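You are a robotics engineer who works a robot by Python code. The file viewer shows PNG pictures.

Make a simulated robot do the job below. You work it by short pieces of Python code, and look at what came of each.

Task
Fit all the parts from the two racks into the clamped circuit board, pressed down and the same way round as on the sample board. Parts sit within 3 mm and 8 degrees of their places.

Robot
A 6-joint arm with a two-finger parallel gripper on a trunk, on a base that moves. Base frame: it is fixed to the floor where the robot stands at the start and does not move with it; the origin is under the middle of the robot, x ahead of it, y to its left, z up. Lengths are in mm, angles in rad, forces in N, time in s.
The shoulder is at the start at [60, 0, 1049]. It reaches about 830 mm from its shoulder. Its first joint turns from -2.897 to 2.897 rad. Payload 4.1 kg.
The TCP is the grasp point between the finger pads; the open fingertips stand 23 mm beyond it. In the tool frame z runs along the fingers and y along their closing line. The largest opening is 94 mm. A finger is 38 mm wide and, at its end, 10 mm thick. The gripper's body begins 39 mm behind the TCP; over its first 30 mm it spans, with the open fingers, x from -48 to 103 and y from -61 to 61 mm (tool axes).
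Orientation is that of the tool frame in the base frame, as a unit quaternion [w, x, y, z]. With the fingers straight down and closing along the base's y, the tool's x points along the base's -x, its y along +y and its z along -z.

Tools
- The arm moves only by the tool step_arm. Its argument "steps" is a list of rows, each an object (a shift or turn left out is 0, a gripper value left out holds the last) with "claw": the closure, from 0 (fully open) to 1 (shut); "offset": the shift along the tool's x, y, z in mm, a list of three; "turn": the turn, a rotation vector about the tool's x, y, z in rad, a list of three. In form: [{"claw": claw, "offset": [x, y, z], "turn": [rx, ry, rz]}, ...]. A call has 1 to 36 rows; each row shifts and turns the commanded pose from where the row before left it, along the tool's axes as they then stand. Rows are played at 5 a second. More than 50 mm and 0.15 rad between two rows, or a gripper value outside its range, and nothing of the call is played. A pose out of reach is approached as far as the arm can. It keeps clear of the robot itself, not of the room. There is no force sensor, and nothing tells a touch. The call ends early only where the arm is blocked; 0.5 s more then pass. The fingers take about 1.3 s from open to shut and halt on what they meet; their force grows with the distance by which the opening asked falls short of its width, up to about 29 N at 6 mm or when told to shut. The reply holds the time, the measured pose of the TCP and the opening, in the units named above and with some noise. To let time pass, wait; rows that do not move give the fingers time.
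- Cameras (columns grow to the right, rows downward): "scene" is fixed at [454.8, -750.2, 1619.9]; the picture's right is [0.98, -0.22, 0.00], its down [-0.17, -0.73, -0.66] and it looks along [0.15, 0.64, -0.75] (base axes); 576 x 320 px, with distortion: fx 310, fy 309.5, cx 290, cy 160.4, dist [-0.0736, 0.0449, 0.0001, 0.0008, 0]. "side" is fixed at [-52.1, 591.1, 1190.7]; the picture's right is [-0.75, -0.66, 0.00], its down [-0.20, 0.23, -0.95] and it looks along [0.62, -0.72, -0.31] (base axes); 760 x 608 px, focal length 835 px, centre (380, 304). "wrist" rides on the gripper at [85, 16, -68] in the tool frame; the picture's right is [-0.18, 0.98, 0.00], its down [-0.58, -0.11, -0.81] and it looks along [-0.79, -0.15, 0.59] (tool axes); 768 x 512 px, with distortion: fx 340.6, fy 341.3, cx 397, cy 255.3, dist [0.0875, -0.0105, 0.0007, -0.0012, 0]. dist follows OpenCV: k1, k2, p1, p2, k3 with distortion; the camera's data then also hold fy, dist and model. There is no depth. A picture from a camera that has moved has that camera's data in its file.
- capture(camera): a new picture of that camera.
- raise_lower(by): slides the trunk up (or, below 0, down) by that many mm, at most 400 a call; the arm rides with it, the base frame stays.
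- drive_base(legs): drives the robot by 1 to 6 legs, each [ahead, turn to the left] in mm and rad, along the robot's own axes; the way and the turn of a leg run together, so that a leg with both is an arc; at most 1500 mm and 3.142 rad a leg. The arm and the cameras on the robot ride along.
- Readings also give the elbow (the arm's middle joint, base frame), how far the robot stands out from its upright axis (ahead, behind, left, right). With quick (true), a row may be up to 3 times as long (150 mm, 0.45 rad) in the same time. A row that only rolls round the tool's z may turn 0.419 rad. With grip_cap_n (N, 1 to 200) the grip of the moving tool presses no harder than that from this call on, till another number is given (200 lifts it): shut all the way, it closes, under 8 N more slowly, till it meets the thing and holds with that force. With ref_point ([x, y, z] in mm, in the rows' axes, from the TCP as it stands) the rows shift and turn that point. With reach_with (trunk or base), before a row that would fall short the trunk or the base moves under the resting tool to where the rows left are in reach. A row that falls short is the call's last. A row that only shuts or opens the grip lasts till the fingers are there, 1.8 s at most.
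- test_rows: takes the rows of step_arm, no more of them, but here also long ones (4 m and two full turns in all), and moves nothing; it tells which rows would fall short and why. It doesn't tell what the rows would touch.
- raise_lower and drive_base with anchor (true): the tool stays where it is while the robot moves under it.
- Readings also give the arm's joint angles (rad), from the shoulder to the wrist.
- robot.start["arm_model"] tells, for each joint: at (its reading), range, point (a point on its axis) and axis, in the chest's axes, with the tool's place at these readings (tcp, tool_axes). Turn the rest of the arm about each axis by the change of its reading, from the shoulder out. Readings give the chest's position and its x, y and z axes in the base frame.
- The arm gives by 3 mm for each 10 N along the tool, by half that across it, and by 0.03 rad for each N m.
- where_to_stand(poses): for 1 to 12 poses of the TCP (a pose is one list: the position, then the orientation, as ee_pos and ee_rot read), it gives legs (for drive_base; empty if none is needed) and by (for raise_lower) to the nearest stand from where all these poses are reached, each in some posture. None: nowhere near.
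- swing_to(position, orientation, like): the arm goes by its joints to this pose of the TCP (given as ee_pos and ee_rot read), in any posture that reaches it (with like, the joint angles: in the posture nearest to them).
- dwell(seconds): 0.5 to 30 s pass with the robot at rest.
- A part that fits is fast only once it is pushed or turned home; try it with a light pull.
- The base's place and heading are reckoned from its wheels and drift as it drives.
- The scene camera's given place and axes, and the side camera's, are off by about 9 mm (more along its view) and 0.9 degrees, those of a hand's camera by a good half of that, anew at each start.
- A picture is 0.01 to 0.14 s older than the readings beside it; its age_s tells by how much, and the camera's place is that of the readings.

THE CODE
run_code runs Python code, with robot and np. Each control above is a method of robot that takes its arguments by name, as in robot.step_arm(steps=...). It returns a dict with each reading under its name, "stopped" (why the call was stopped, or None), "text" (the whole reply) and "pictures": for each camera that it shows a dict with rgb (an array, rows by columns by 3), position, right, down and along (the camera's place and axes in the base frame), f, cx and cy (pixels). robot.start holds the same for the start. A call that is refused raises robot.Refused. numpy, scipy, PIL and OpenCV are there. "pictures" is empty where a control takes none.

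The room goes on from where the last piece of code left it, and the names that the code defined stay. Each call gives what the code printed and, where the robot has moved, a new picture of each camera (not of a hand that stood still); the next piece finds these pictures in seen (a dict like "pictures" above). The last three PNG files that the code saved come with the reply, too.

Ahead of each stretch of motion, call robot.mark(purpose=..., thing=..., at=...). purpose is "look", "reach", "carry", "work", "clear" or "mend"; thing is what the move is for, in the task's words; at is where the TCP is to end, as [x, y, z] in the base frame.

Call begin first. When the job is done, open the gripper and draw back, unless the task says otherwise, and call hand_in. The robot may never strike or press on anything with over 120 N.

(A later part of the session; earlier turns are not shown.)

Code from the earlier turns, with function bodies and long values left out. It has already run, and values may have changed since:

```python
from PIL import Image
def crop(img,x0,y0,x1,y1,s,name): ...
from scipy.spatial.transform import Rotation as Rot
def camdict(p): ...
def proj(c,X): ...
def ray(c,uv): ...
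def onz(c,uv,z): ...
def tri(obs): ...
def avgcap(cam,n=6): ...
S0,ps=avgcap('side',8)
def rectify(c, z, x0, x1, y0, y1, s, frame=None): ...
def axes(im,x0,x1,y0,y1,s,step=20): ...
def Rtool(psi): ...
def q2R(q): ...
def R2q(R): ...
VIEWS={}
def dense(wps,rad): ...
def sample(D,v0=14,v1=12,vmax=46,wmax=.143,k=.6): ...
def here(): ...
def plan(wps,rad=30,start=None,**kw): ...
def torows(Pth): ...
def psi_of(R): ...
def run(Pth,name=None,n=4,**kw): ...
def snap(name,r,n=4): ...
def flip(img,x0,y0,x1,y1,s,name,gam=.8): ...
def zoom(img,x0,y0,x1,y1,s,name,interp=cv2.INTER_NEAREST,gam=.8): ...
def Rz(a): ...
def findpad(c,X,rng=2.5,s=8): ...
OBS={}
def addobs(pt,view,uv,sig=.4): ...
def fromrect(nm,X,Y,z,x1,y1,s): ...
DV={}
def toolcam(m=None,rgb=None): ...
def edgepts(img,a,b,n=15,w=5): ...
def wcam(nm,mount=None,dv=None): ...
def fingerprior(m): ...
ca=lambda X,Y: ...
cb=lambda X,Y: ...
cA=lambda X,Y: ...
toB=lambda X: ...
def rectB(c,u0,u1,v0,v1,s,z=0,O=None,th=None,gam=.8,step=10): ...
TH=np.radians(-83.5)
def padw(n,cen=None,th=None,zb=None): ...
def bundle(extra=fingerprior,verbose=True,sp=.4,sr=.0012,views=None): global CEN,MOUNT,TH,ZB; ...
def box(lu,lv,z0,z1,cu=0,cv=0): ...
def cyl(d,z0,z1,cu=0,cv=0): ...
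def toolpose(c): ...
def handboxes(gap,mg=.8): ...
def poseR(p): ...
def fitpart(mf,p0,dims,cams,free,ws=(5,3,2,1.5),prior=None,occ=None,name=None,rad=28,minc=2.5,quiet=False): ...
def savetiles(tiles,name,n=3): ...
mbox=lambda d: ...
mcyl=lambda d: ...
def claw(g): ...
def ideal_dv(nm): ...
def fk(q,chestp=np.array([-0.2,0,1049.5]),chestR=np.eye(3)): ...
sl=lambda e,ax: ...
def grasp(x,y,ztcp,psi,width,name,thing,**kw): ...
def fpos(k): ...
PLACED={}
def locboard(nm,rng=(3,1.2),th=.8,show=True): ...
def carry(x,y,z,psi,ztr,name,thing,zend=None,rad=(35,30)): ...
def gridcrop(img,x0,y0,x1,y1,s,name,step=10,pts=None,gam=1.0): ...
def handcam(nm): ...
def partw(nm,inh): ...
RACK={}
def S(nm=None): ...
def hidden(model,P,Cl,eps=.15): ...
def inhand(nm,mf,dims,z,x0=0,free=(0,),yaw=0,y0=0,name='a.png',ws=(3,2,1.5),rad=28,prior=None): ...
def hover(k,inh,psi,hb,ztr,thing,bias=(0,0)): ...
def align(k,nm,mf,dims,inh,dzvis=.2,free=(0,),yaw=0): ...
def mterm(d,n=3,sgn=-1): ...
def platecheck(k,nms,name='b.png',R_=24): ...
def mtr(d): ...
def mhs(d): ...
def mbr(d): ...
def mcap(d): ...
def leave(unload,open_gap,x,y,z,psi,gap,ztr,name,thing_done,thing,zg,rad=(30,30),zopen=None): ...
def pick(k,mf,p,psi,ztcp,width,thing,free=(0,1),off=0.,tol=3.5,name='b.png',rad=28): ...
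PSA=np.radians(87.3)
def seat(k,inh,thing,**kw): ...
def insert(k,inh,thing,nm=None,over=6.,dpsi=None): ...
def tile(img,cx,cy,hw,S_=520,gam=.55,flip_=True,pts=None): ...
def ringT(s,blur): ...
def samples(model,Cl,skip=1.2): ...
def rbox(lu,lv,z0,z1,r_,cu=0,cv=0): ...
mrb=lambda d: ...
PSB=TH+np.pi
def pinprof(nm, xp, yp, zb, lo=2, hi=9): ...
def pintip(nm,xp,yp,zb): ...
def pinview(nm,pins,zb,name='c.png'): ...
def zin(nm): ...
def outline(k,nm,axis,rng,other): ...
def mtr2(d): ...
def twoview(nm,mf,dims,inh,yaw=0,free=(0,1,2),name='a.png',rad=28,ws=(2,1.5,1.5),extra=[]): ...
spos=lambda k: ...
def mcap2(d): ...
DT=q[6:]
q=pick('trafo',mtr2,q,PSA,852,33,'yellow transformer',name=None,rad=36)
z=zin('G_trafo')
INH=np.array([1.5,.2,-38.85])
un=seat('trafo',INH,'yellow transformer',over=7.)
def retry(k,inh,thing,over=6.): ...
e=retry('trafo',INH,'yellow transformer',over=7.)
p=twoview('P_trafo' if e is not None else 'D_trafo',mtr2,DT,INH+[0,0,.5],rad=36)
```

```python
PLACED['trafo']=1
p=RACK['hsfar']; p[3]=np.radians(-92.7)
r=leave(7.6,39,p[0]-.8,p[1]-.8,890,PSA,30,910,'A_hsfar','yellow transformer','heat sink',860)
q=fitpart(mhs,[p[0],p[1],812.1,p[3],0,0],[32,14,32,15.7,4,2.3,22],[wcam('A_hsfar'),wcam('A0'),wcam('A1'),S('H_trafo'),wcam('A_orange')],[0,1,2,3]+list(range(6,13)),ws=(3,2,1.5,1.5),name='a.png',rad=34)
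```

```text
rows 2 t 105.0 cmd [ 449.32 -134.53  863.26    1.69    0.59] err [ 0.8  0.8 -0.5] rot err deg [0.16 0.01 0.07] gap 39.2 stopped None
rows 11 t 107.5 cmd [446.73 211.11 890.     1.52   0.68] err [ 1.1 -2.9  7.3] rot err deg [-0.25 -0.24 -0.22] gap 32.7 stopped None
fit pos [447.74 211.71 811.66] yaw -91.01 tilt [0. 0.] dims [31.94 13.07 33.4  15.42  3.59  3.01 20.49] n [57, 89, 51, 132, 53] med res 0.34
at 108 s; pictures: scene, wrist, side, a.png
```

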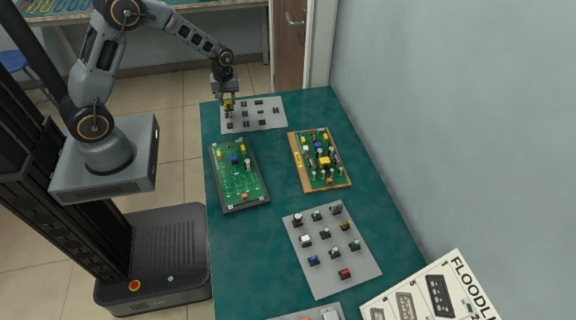

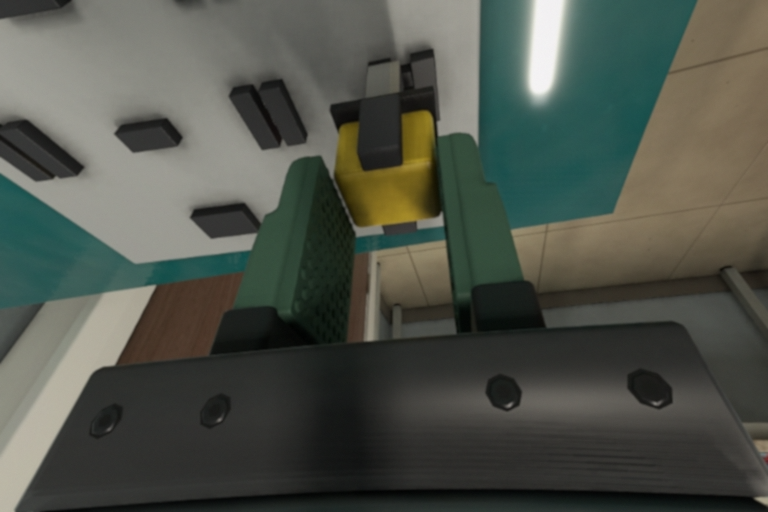

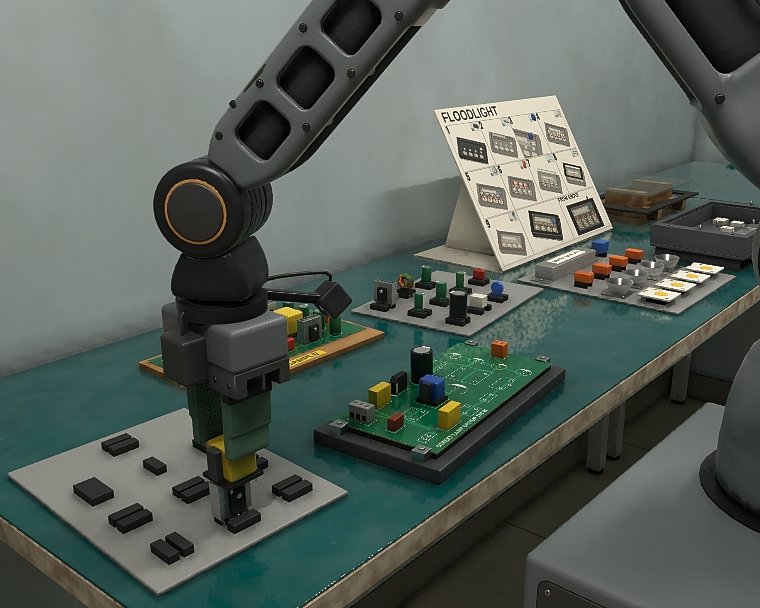

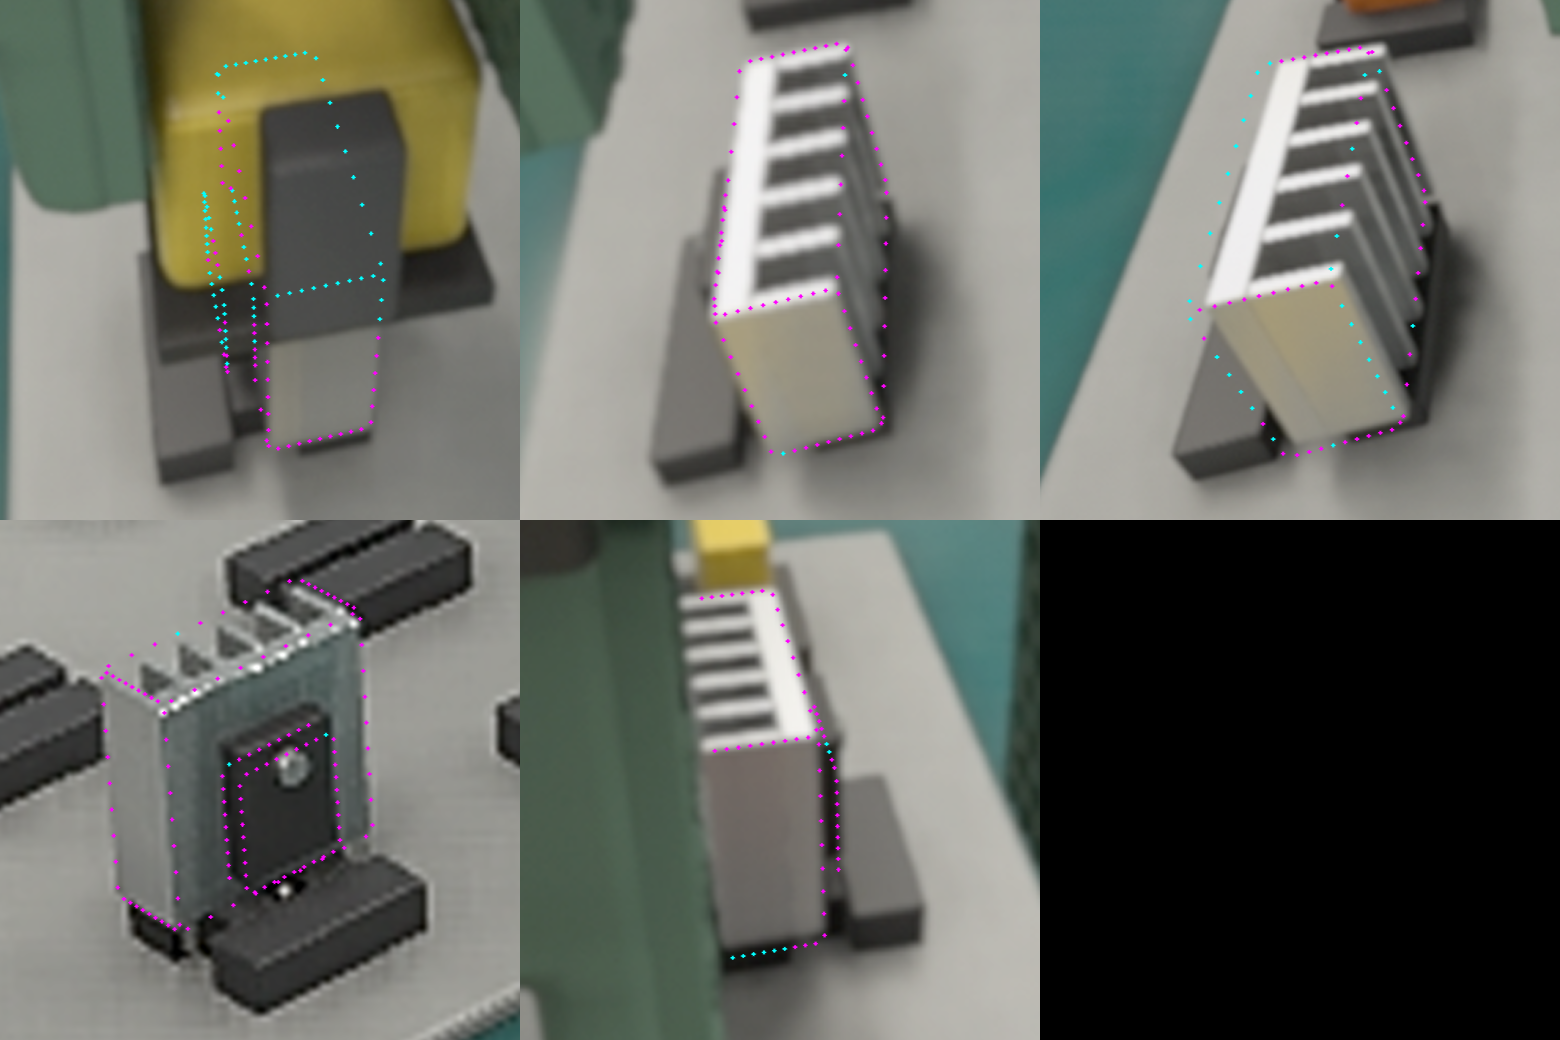

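```python
PLACED.pop('trafo')
c=wcam('A_hsfar'); Rt,T=toolpose(c); print('TCP',T,VIEWS['A_hsfar']['T'],fk(VIEWS['A_hsfar']['q'])[0],'rot',np.degrees(Rot.from_matrix(Rt@Rtool(PSA).T).as_rotvec()))
p=fitpart(mtr2,[1.5,.2,-51,0,0,0],DT,[handcam('A_hsfar')],[0,1,2,3,5],ws=(8,5,3,2,1.5),rad=36); T_=fitpart.tiles
p=twoview('A_hsfar',mtr2,DT,p[:3],free=(0,1,2,3,4,5),rad=36,ws=(4,3,2,1.5),name=None); T_+=fitpart.tiles
savetiles(T_,'a.png'); print('trafo in world',T+Rt@Rtool(0).T@p[:3])
Sa=avgcap('side',8)[0]
gridcrop(Sa['rgb'],180,410,290,545,7,'b.png',gam=.7)
Image.fromarray(np.hstack([tile(S0['rgb'],235,500,45,700,.7,False),tile(Sa['rgb'],235,500,45,700,.7,False)])).save('c.png')
```

```text
TCP [447.54831143 209.21715967 896.76059402] [447.8 208.2 897.3] [448.55577924 209.64003556 896.74655508] rot [-0.25507388 -0.11027431 -0.24335817]
fit pos [  0.08   0.16 -52.45] yaw 0.30 tilt [0.   1.72] dims [36.79 36.15  2.2  28.05 33.5  30.95  3.54 39.48 12.75 29.69] n [167] med res 0.39
fit pos [ -0.12  -0.11 -52.17] yaw -0.01 tilt [-0.81  1.71] dims [36.79 36.15  2.2  28.05 33.5  30.95  3.54 39.48 12.75 29.69] n [171, 147] med res 0.26
trafo in world [447.74766363 208.85982047 844.59419385]
at 108 s; pictures: a.png, b.png, c.png
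```

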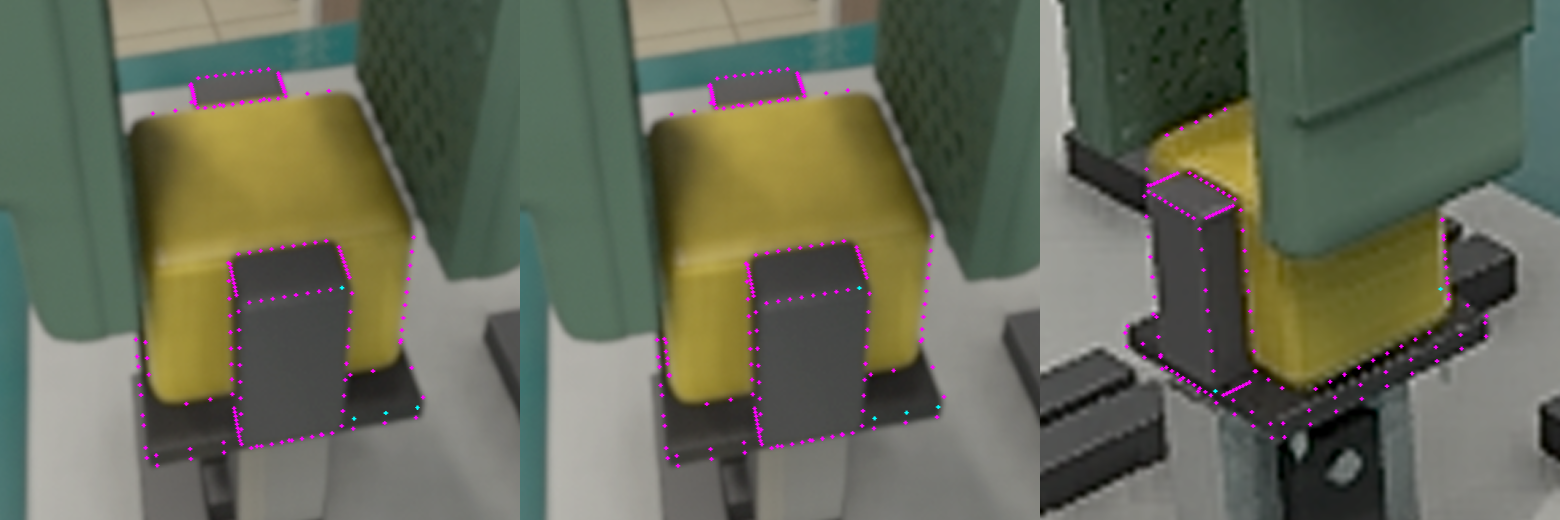

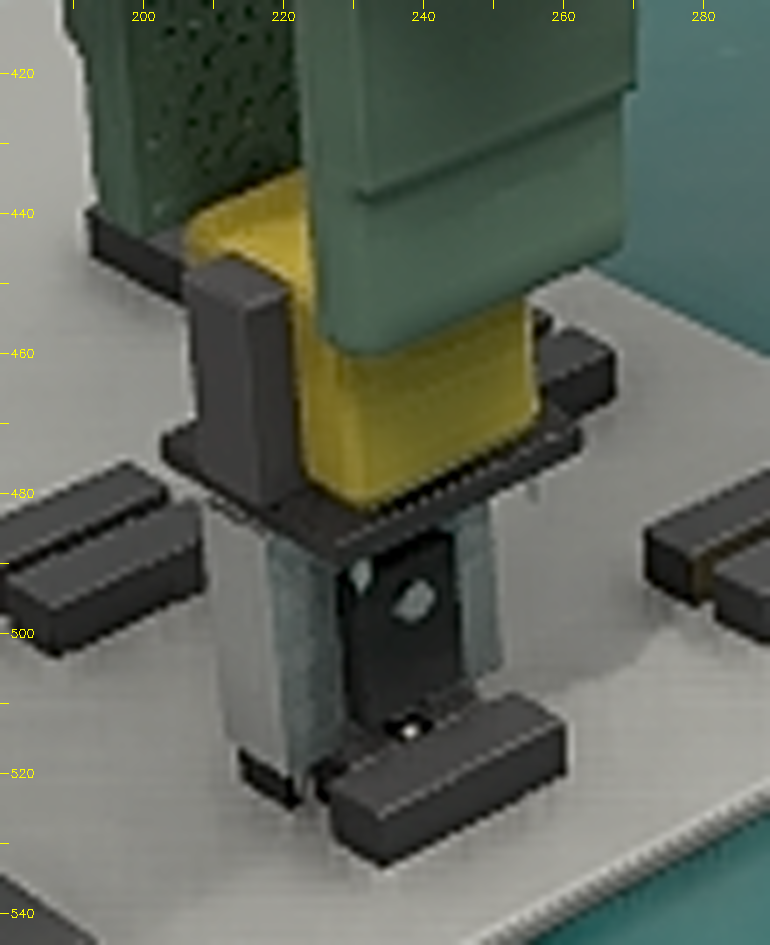

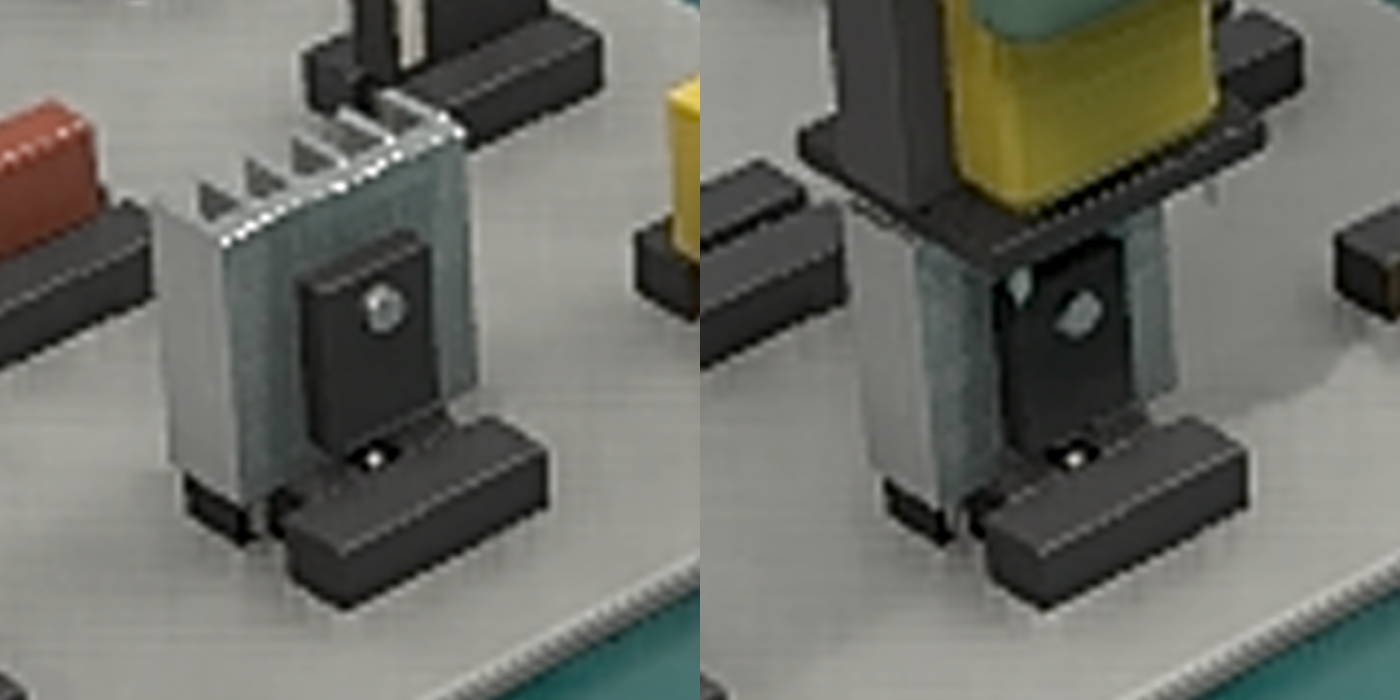

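```python
h=np.array(here()); robot.mark(purpose='mend',thing='yellow transformer',at=[446.7,209.0,883.3])
a=h.copy(); a[:3]=[446.8,210.2,893.5]; b_=h.copy(); b_[:3]=[446.8,209.2,896.5]; o=b_.copy(); o[4]=claw(41)
r=run([a,b_,b_,o],'M_trafo')
c=wcam('M_trafo'); Rt,T=toolpose(c)
p=twoview('M_trafo',mtr2,DT,[0,0,-52],free=(0,1,2,3,4,5),rad=36,ws=(4,3,2,1.5))
assert abs(p[1])<2.5 and abs(p[4])<.06 and abs(p[5])<.06
h=np.array(here()); tg=h[:2]+(Rz(h[3])@np.array([p[0],p[1]-.2,0]))[:2]; z=h[2]+p[2]+38.4
Pth=[np.r_[tg,h[2]-5,h[3:]],np.r_[tg,h[2]-10,h[3:]],np.r_[tg,z,h[3:]],np.r_[tg,z,h[3:]],np.r_[tg,z,h[3],claw(24)]]
r=run(Pth,'G_trafo')
p=twoview('G_trafo',mtr2,DT,[0,0.2,-38.4],free=(0,1,2,3,4,5),rad=36,ws=(4,3,2,1.5),name='b.png')
```

```text
rows 4 t 108.9 cmd [446.8  209.2  896.5    1.52   0.56] err [ 0.8  0.1 -0.1] rot err deg [-0.08  0.08 -0.14] gap 40.3 stopped None
fit pos [ -0.78  -0.13 -51.68] yaw -0.01 tilt [-0.69  0.56] dims [36.79 36.15  2.2  28.05 33.5  30.95  3.54 39.48 12.75 29.69] n [202, 146] med res 0.30
rows 5 t 110.5 cmd [447.09 208.41 883.22   1.52   0.74] err [ 1.7  0.1 -0.1] rot err deg [-0.16  0.17 -0.14] gap 32.5 stopped None
fit pos [  0.62   0.14 -37.72] yaw 0.12 tilt [-0.02  0.76] dims [36.79 36.15  2.2  28.05 33.5  30.95  3.54 39.48 12.75 29.69] n [153, 137] med res 0.35
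at 111 s; pictures: scene, wrist, side, a.png, b.png
```

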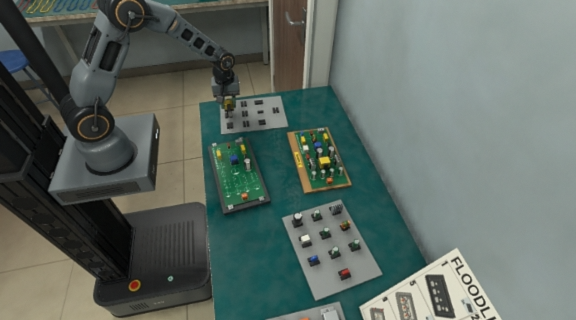

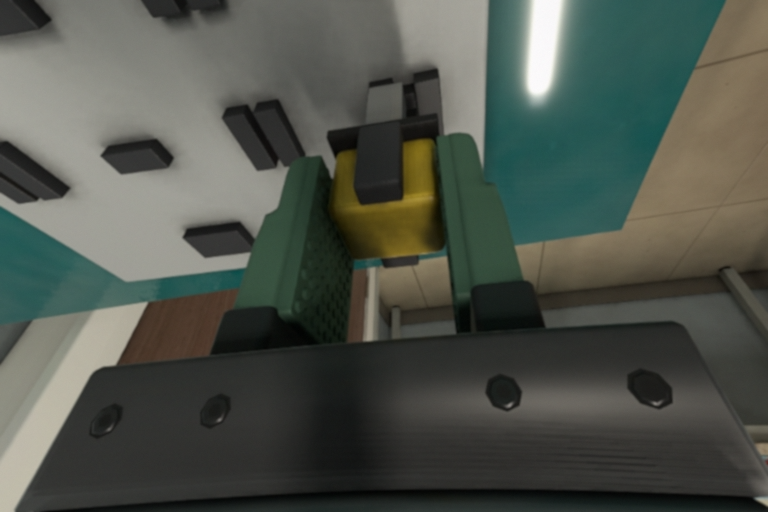

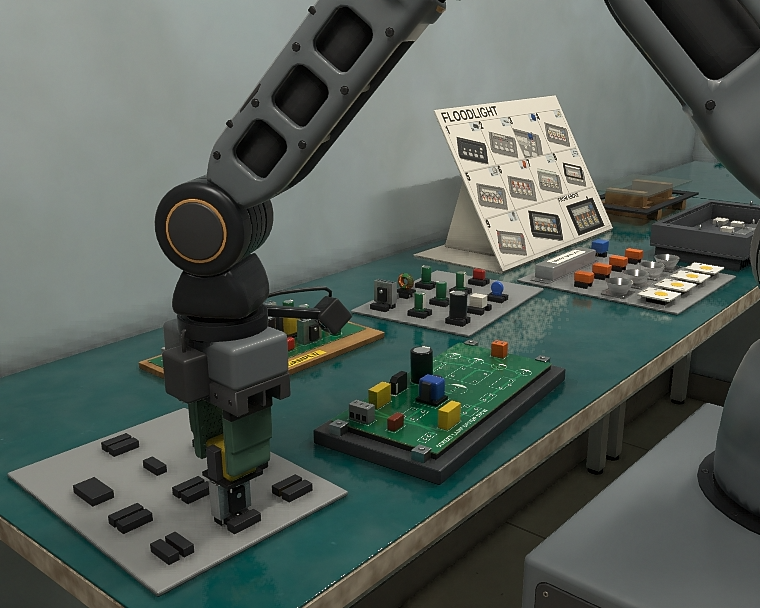

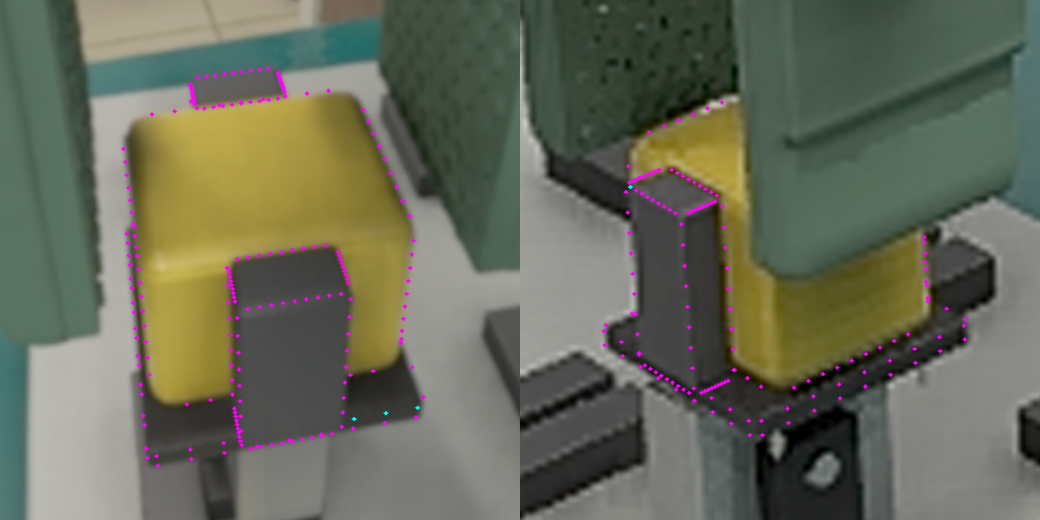

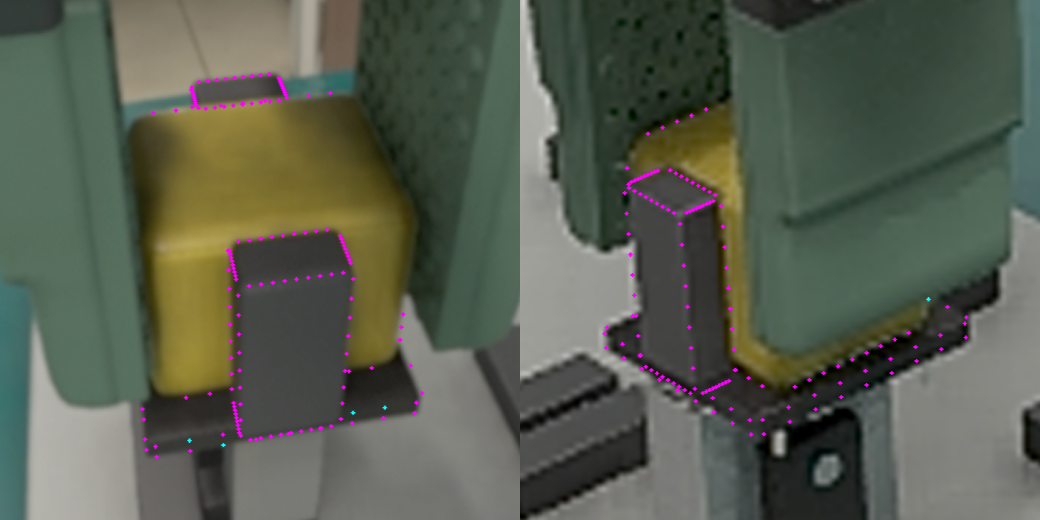

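```python
def leave(unload,open_gap,x,y,z,psi,gap,ztr,name,thing_done,thing,zg,rad=(30,30)):
    h=np.array(here()); robot.mark(purpose='clear',thing=thing_done,at=[float(h[0]),float(h[1]),float(ztr)])
    u=h+[0,0,unload,0,0]; o=u.copy(); o[4]=claw(open_gap); run([u,o] if unload else [o]); h=here()
    robot.mark(purpose='reach',thing=thing,at=[float(x),float(y),float(zg)])
    if abs(gap-open_gap)<3.5: gap=open_gap
    Pth=plan([[h[0],h[1],ztr,h[3],h[4]],[x,y,ztr,psi,h[4]],[x,y,z,psi,h[4]]],rad=rad,v0=12,v1=10,k=.7)
    i=int(np.argmax(Pth[:,2]>ztr-6))+3; assert i<len(Pth)-1
    Pth[i:,4]=claw(gap)
    t=robot.test_rows(steps=torows(Pth[:36]))['text']; assert t.startswith('every row'),t
    return run(Pth,name)
INH=np.array([.8,.2,-38.9]); f=fpos('trafo'); T=f-Rz(PSB)@INH
robot.mark(purpose='mend',thing='yellow transformer',at=[float(x) for x in T])
h=here(); Pth=plan([[h[0],h[1],925,h[3],h[4]],[T[0]-1.2,T[1]-.3,925,PSB,h[4]],[T[0]-1.2,T[1]-.3,T[2]+11,PSB,h[4]]],rad=(25,30),v0=8,v1=7,k=.6)
r=run(Pth,'H_trafo'); DV.pop('H_trafo'); 
for o in OBS.values():
    for v in('H_trafo','D_trafo','P_trafo'): o.pop(v,None)
DV.pop('D_trafo'); DV.pop('P_trafo')
locboard('H_trafo')
p=twoview('H_trafo',mtr2,DT,[.7,.2,-37.8],rad=36)
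p2=twoview('H_trafo',mtr2,DT,[.7,.2,-37.8],free=(0,1,2,3,4,5),rad=36,name=None)
INH=np.array([p[0],p[1],p[2]-1.1]); print(np.round((partw('H_trafo',INH)-f)@Rz(TH),2))
Sa=avgcap('side',8)[0]
Image.fromarray(np.hstack([tile(S0['rgb'],235,500,45,700,.7,False),tile(Sa['rgb'],235,500,45,700,.7,False)])).save('c.png')
```

```text
rows 13 t 113.6 cmd [ 449.62 -134.09  872.7     1.69    0.74] err [ 1.3 -1.1  0. ] rot err deg [ 0.09 -0.08 -0.25] gap 32.2 stopped None
H_trafo pads 7 / 7 rms 0.10 TCP-cmd [ 1.25 -0.09  0.11] sd [0.09 0.11 0.09] rot [ 0.16  0.05 -0.27] | read-cmd [ 1.3 -1.1  0. ]
fit pos [  0.93   0.18 -37.31] yaw 0.00 tilt [0. 0.] dims [36.79 36.15  2.2  28.05 33.5  30.95  3.54 39.48 12.75 29.69] n [150, 165] med res 0.33
fit pos [  1.07   0.28 -37.32] yaw 0.27 tilt [ 0.3  -0.41] dims [36.79 36.15  2.2  28.05 33.5  30.95  3.54 39.48 12.75 29.69] n [149, 168] med res 0.31
[ 0.16  0.   11.6 ]
at 114 s; pictures: scene, wrist, side, a.png, c.png
```

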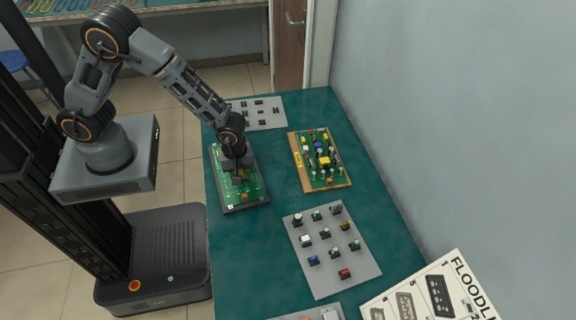

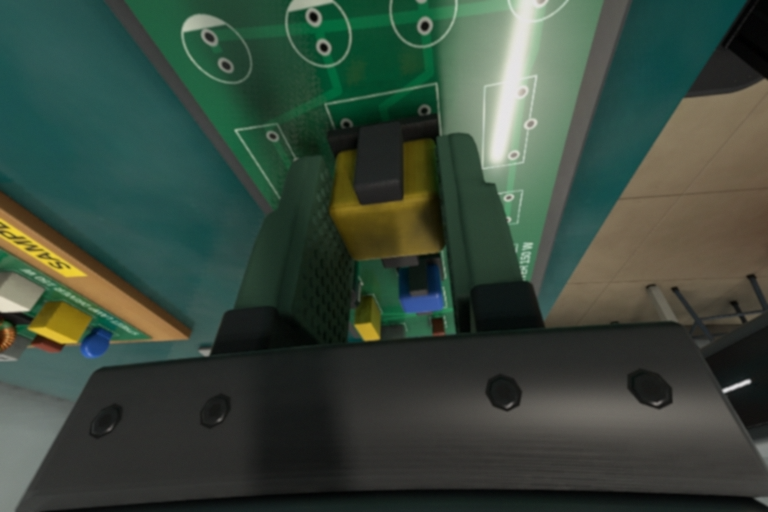

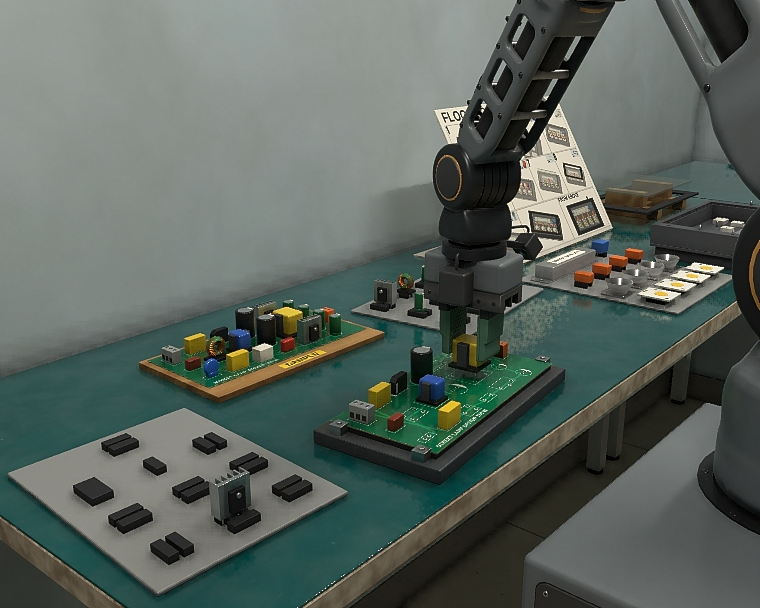

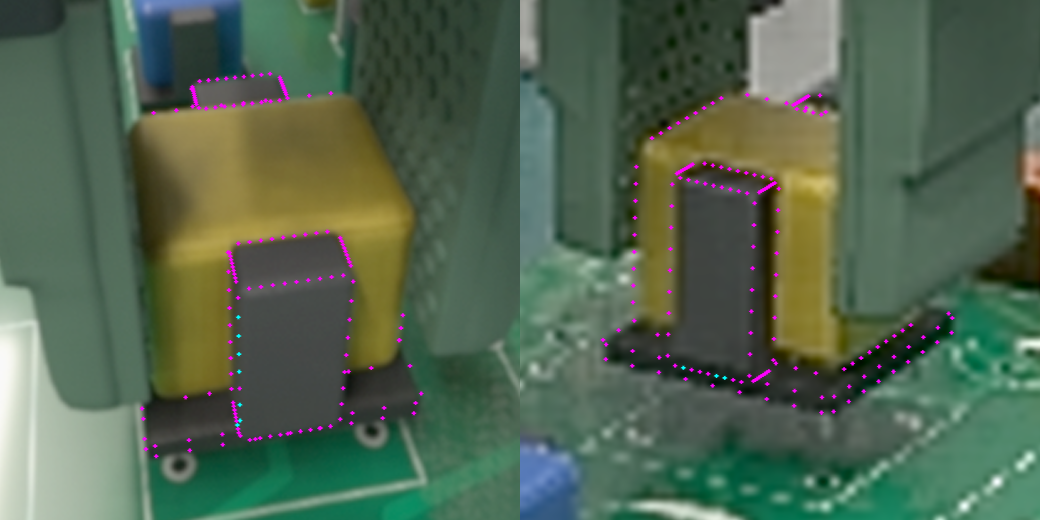

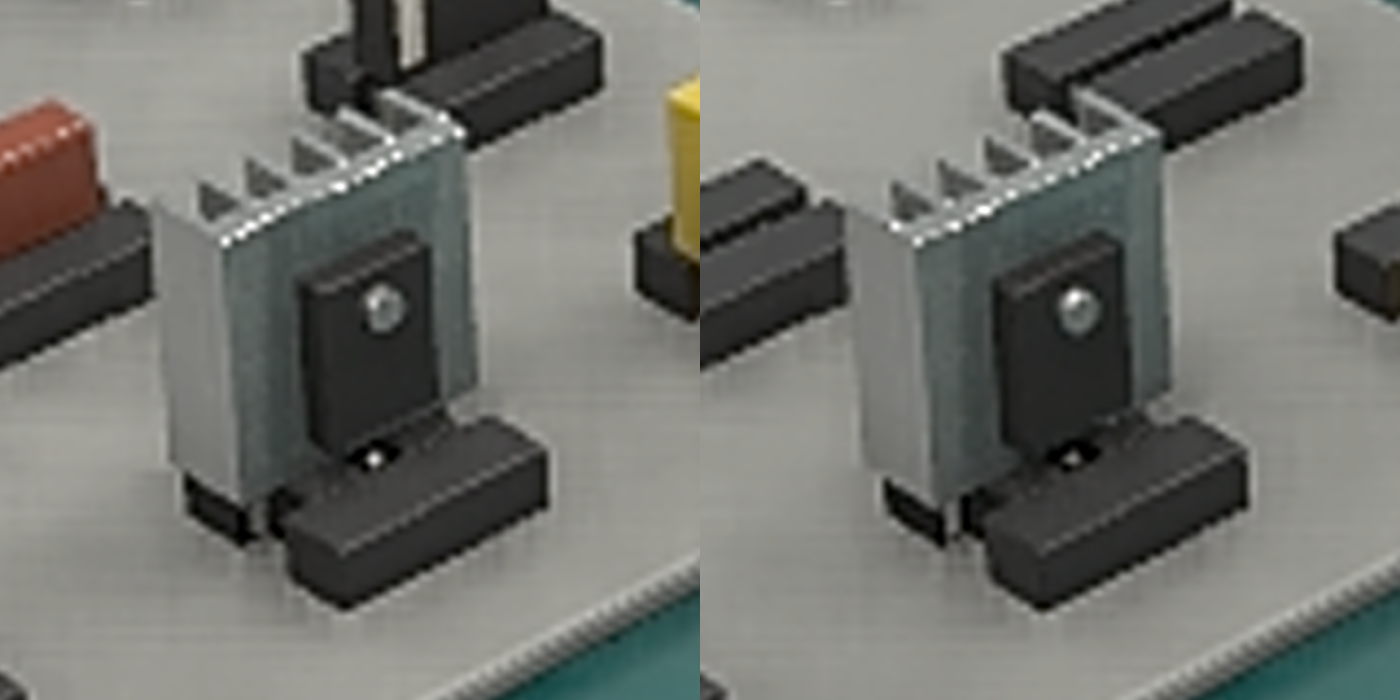

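```python
e=insert('trafo',INH,'yellow transformer',over=7.)
if e is not None:
    st=insert.seat; r=run([st+[0,0,-2,0,0],st+[0,0,e[2]+1.6,0,0]],'U_trafo'); locboard('U_trafo'); print('under pull',np.round(partw('U_trafo',INH)-fpos('trafo'),2))
    platecheck('trafo',['D_trafo','P_trafo','U_trafo'],'p.png')
```

```text
rows 4 t 114.8 cmd [ 449.6  -133.93  862.6     1.69    0.74] err [ 2.6 -0.9  0.4] rot err deg [ 0.09 -0.08 -0.12] gap 32.4 stopped None
D_trafo pads 8 / 8 rms 0.04 TCP-cmd [ 1.26  0.32 -0.64] sd [0.07 0.07 0.06] rot [ 0.1   0.05 -0.07] | read-cmd [ 2.6 -0.9  0.4]
 pins in? [0.01 0.37 0.75]
rows 3 t 115.6 cmd [ 449.6  -133.93  854.1     1.69    0.74] err [1.2 0.6 7.3] rot err deg [ 0.11 -0.4  -0.04] gap 32.1 stopped None
P_trafo pads 8 / 8 rms 0.04 TCP-cmd [1.08 0.54 7.12] sd [0.06 0.07 0.06] rot [ 0.06 -0.31 -0.04] | read-cmd [1.2 0.6 7.3]
 pressed [0.07 0.56 0.  ]
rows 2 t 116.2 cmd [ 449.6  -133.93  862.7     1.69    0.74] err [ 1.2  0.6 -1.3] rot err deg [ 0.11 -0.4  -0.04] gap 32.1 stopped None
U_trafo pads 8 / 8 rms 0.04 TCP-cmd [ 1.1   0.54 -1.49] sd [0.06 0.07 0.06] rot [ 0.06 -0.28 -0.04] | read-cmd [ 1.2  0.6 -1.3]
under pull [0.06 0.56 0.  ]
at 116 s; pictures: scene, wrist, side, p.png
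```

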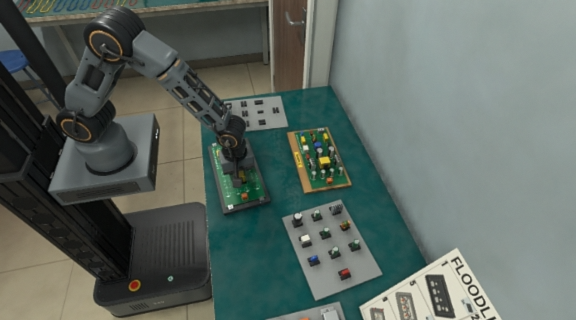

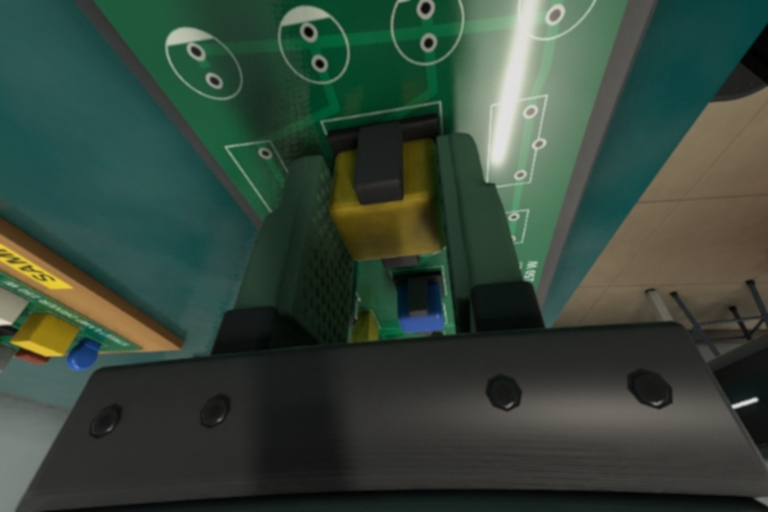

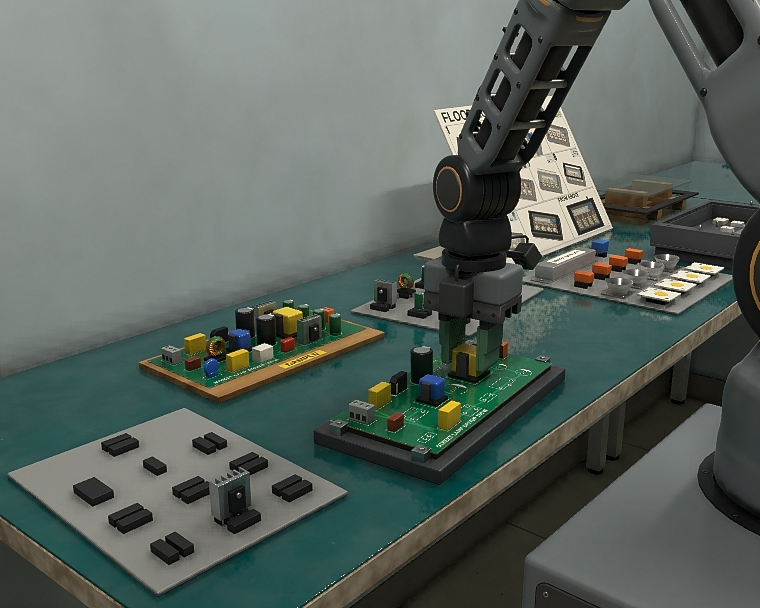

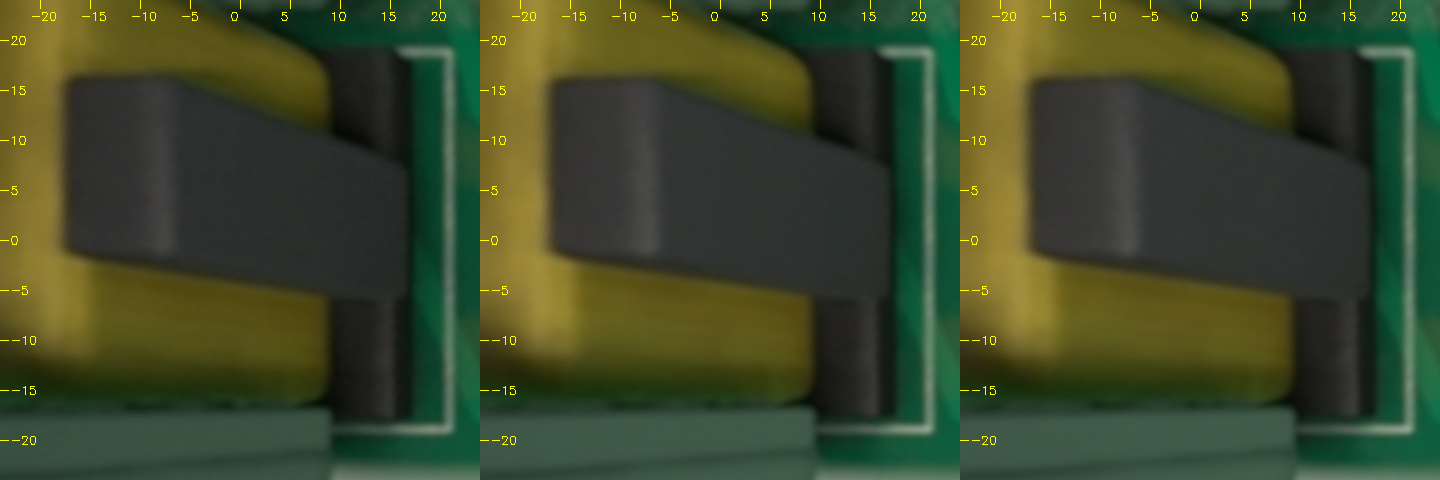

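```python
PLACED['trafo']=1
p=np.r_[447.9,212.3,812.1,np.radians(-92.7),0,0,32,13.3,32,15.7,3.6,2.3,22]
r=leave(0,39,p[0]-1,p[1]-.5,892,PSA,26,912,'A_hsfar2','yellow transformer','heat sink',860)
VIEWS['A_hsfar']=VIEWS['A_hsfar2']; DV.pop('A_hsfar',None)
q=fitpart(mhs,p[:6],p[6:],[wcam('A_hsfar'),S('H_trafo')],[0,1,2,3]+list(range(6,13)),ws=(3,2,1.5,1.5),name='a.png',rad=34)
gridcrop(VIEWS['A_hsfar']['side'],330,320,570,470,6,'b.png',gam=.7)
```

```text
rows 1 t 117.0 cmd [ 449.6  -133.93  862.7     1.69    0.59] err [ 1.  -1.2  0.3] rot err deg [ 0.09 -0.08 -0.04] gap 39.4 stopped None
rows 11 t 119.7 cmd [446.9  211.8  892.     1.52   0.72] err [ 1.2  0.1 -0.2] rot err deg [-0.08 -0.08 -0.05] gap 26.5 stopped None
fit pos [448.72 212.3  811.8 ] yaw -90.93 tilt [0. 0.] dims [32.41 13.13 31.86 14.79  4.37  3.39 23.17] n [104, 132] med res 0.26
at 120 s; pictures: scene, wrist, side, a.png, b.png
```

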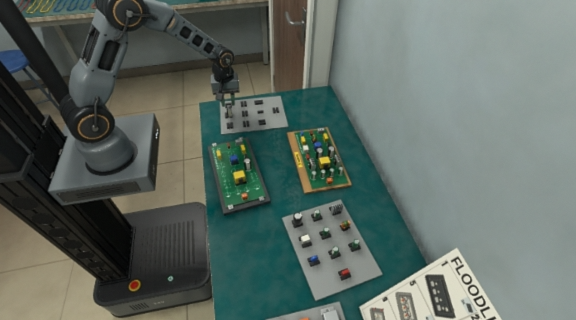

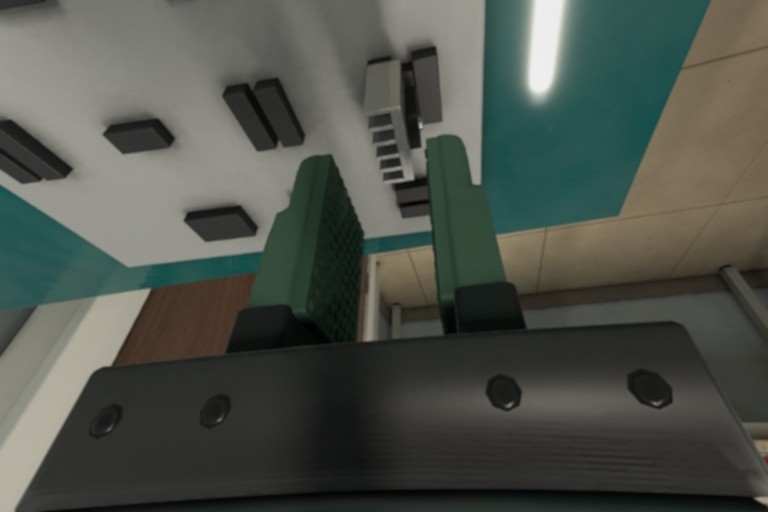

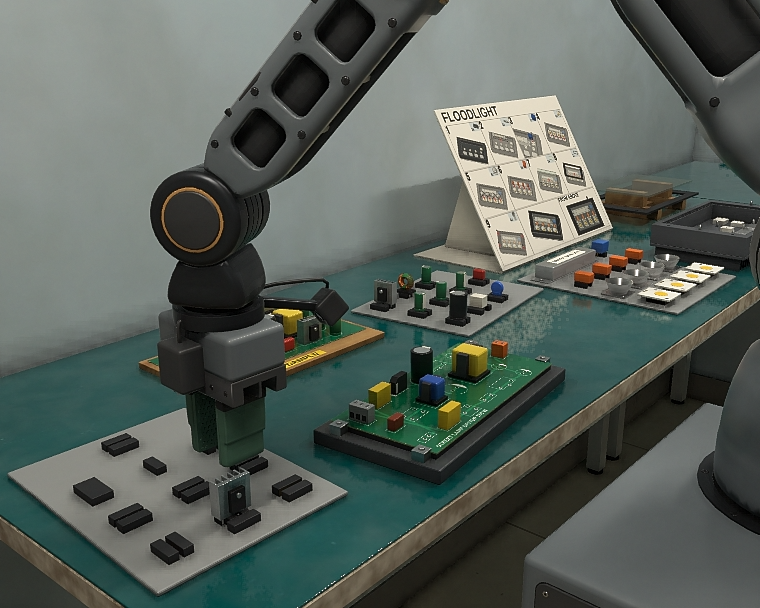

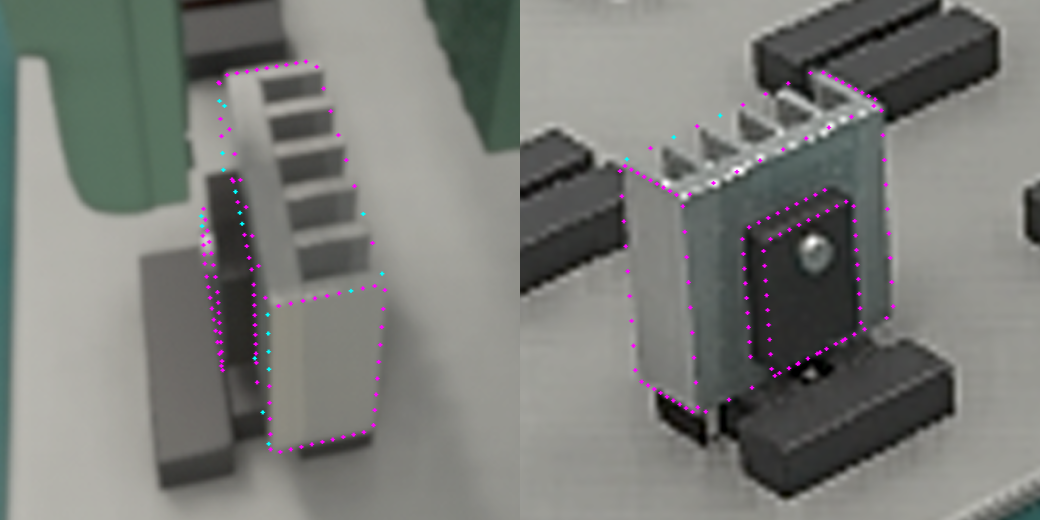

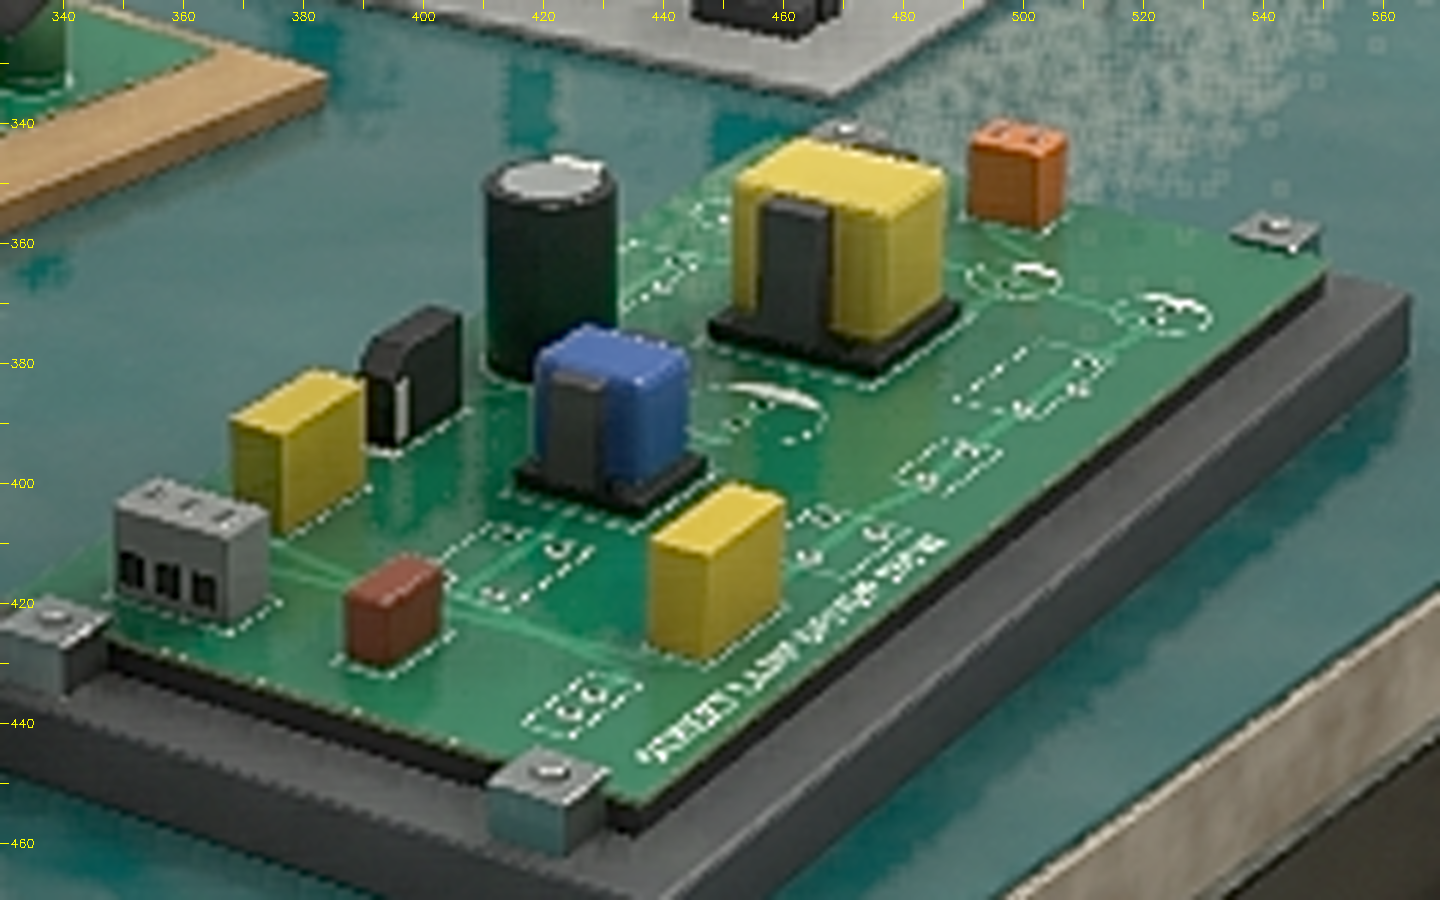

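```python
DH=np.array([32.2,13.3,31.9,15.2,4.2,3,22.8]); q[3]=np.radians(-92.4); q[6:]=DH
q=pick('hsfar',mhs,q,PSA,860.5,14,'heat sink',name=None,rad=34)
z=zin('G_hsfar'); p=inhand('G_hsfar',mhs,DH,z-.2,y0=.2,yaw=np.pi,name=None,rad=34); INH=np.array([p[0],.2,z]); print(INH)
r=hover('hsfar',INH,PSB,12,932,'heat sink',bias=(1.1,0.1))
p=twoview('H_hsfar',mhs,DH,INH,yaw=np.pi,rad=34)
p2=twoview('H_hsfar',mhs,DH,INH,yaw=np.pi,free=(0,1,2,3,4,5,7),rad=34,name='b.png')
print('outline v',outline('hsfar','H_trafo',1,(5,11),(5,8,11)),outline('hsfar','H_hsfar',1,(5,11),(12,14)),outline('hsfar','H_hsfar',1,(-11,-6.8),(14,15.5)),'u',outline('hsfar','H_hsfar',0,(15.3,20),(2,4)))
pinview('H_hsfar',[(p[0]-12.5,p[1]+4),(p[0],p[1]+8.5)],p[2])
```

```text
fit pos [449.26 211.99 812.25] yaw -92.40 tilt [0. 0.] dims [32.2 13.3 31.9 15.2  4.2  3.  22.8] n [122] med res 0.40
part - TCP [-0.25 -0.25]
rows 4 t 121.4 cmd [446.65 211.55 860.5    1.52   0.95] err [ 1.4 -1.6  0.3] rot err deg [ 0.    0.   -0.05] gap 12.0 stopped None
fit pos [  0.67   0.2  -47.55] yaw 180.00 tilt [0. 0.] dims [32.2 13.3 31.9 15.2  4.2  3.  22.8] n [32] med res 0.32
[  0.66563479   0.2        -47.35      ]
rows 12 t 124.3 cmd [ 495.42 -128.36  882.15    1.69    0.95] err [ 0.4 -1.3 -0.9] rot err deg [ 0.01 -0.16 -0.41] gap 12.0 stopped None
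H_hsfar pads 10 / 10 rms 0.04 TCP-cmd [ 1.11  0.05 -1.19] sd [0.11 0.09 0.16] rot [-0.   -0.01 -0.3 ] | read-cmd [ 0.4 -1.3 -0.9]
part vs footprint [ 0.02 -0.05 10.81]
fit pos [  0.38  -0.47 -47.  ] yaw 180.00 tilt [0. 0.] dims [32.2 13.3 31.9 15.2  4.2  3.  22.8] n [37, 66] med res 0.30
fit pos [  0.54  -0.64 -47.16] yaw 179.70 tilt [2.17 0.23] dims [32.2  13.17 31.9  15.2   4.2   3.   22.8 ] n [39, 64] med res 0.27
outline v 7.83 7.83 -7.96 u 16.92
at 124 s; pictures: scene, wrist, side, a.png, b.png, c.png
```

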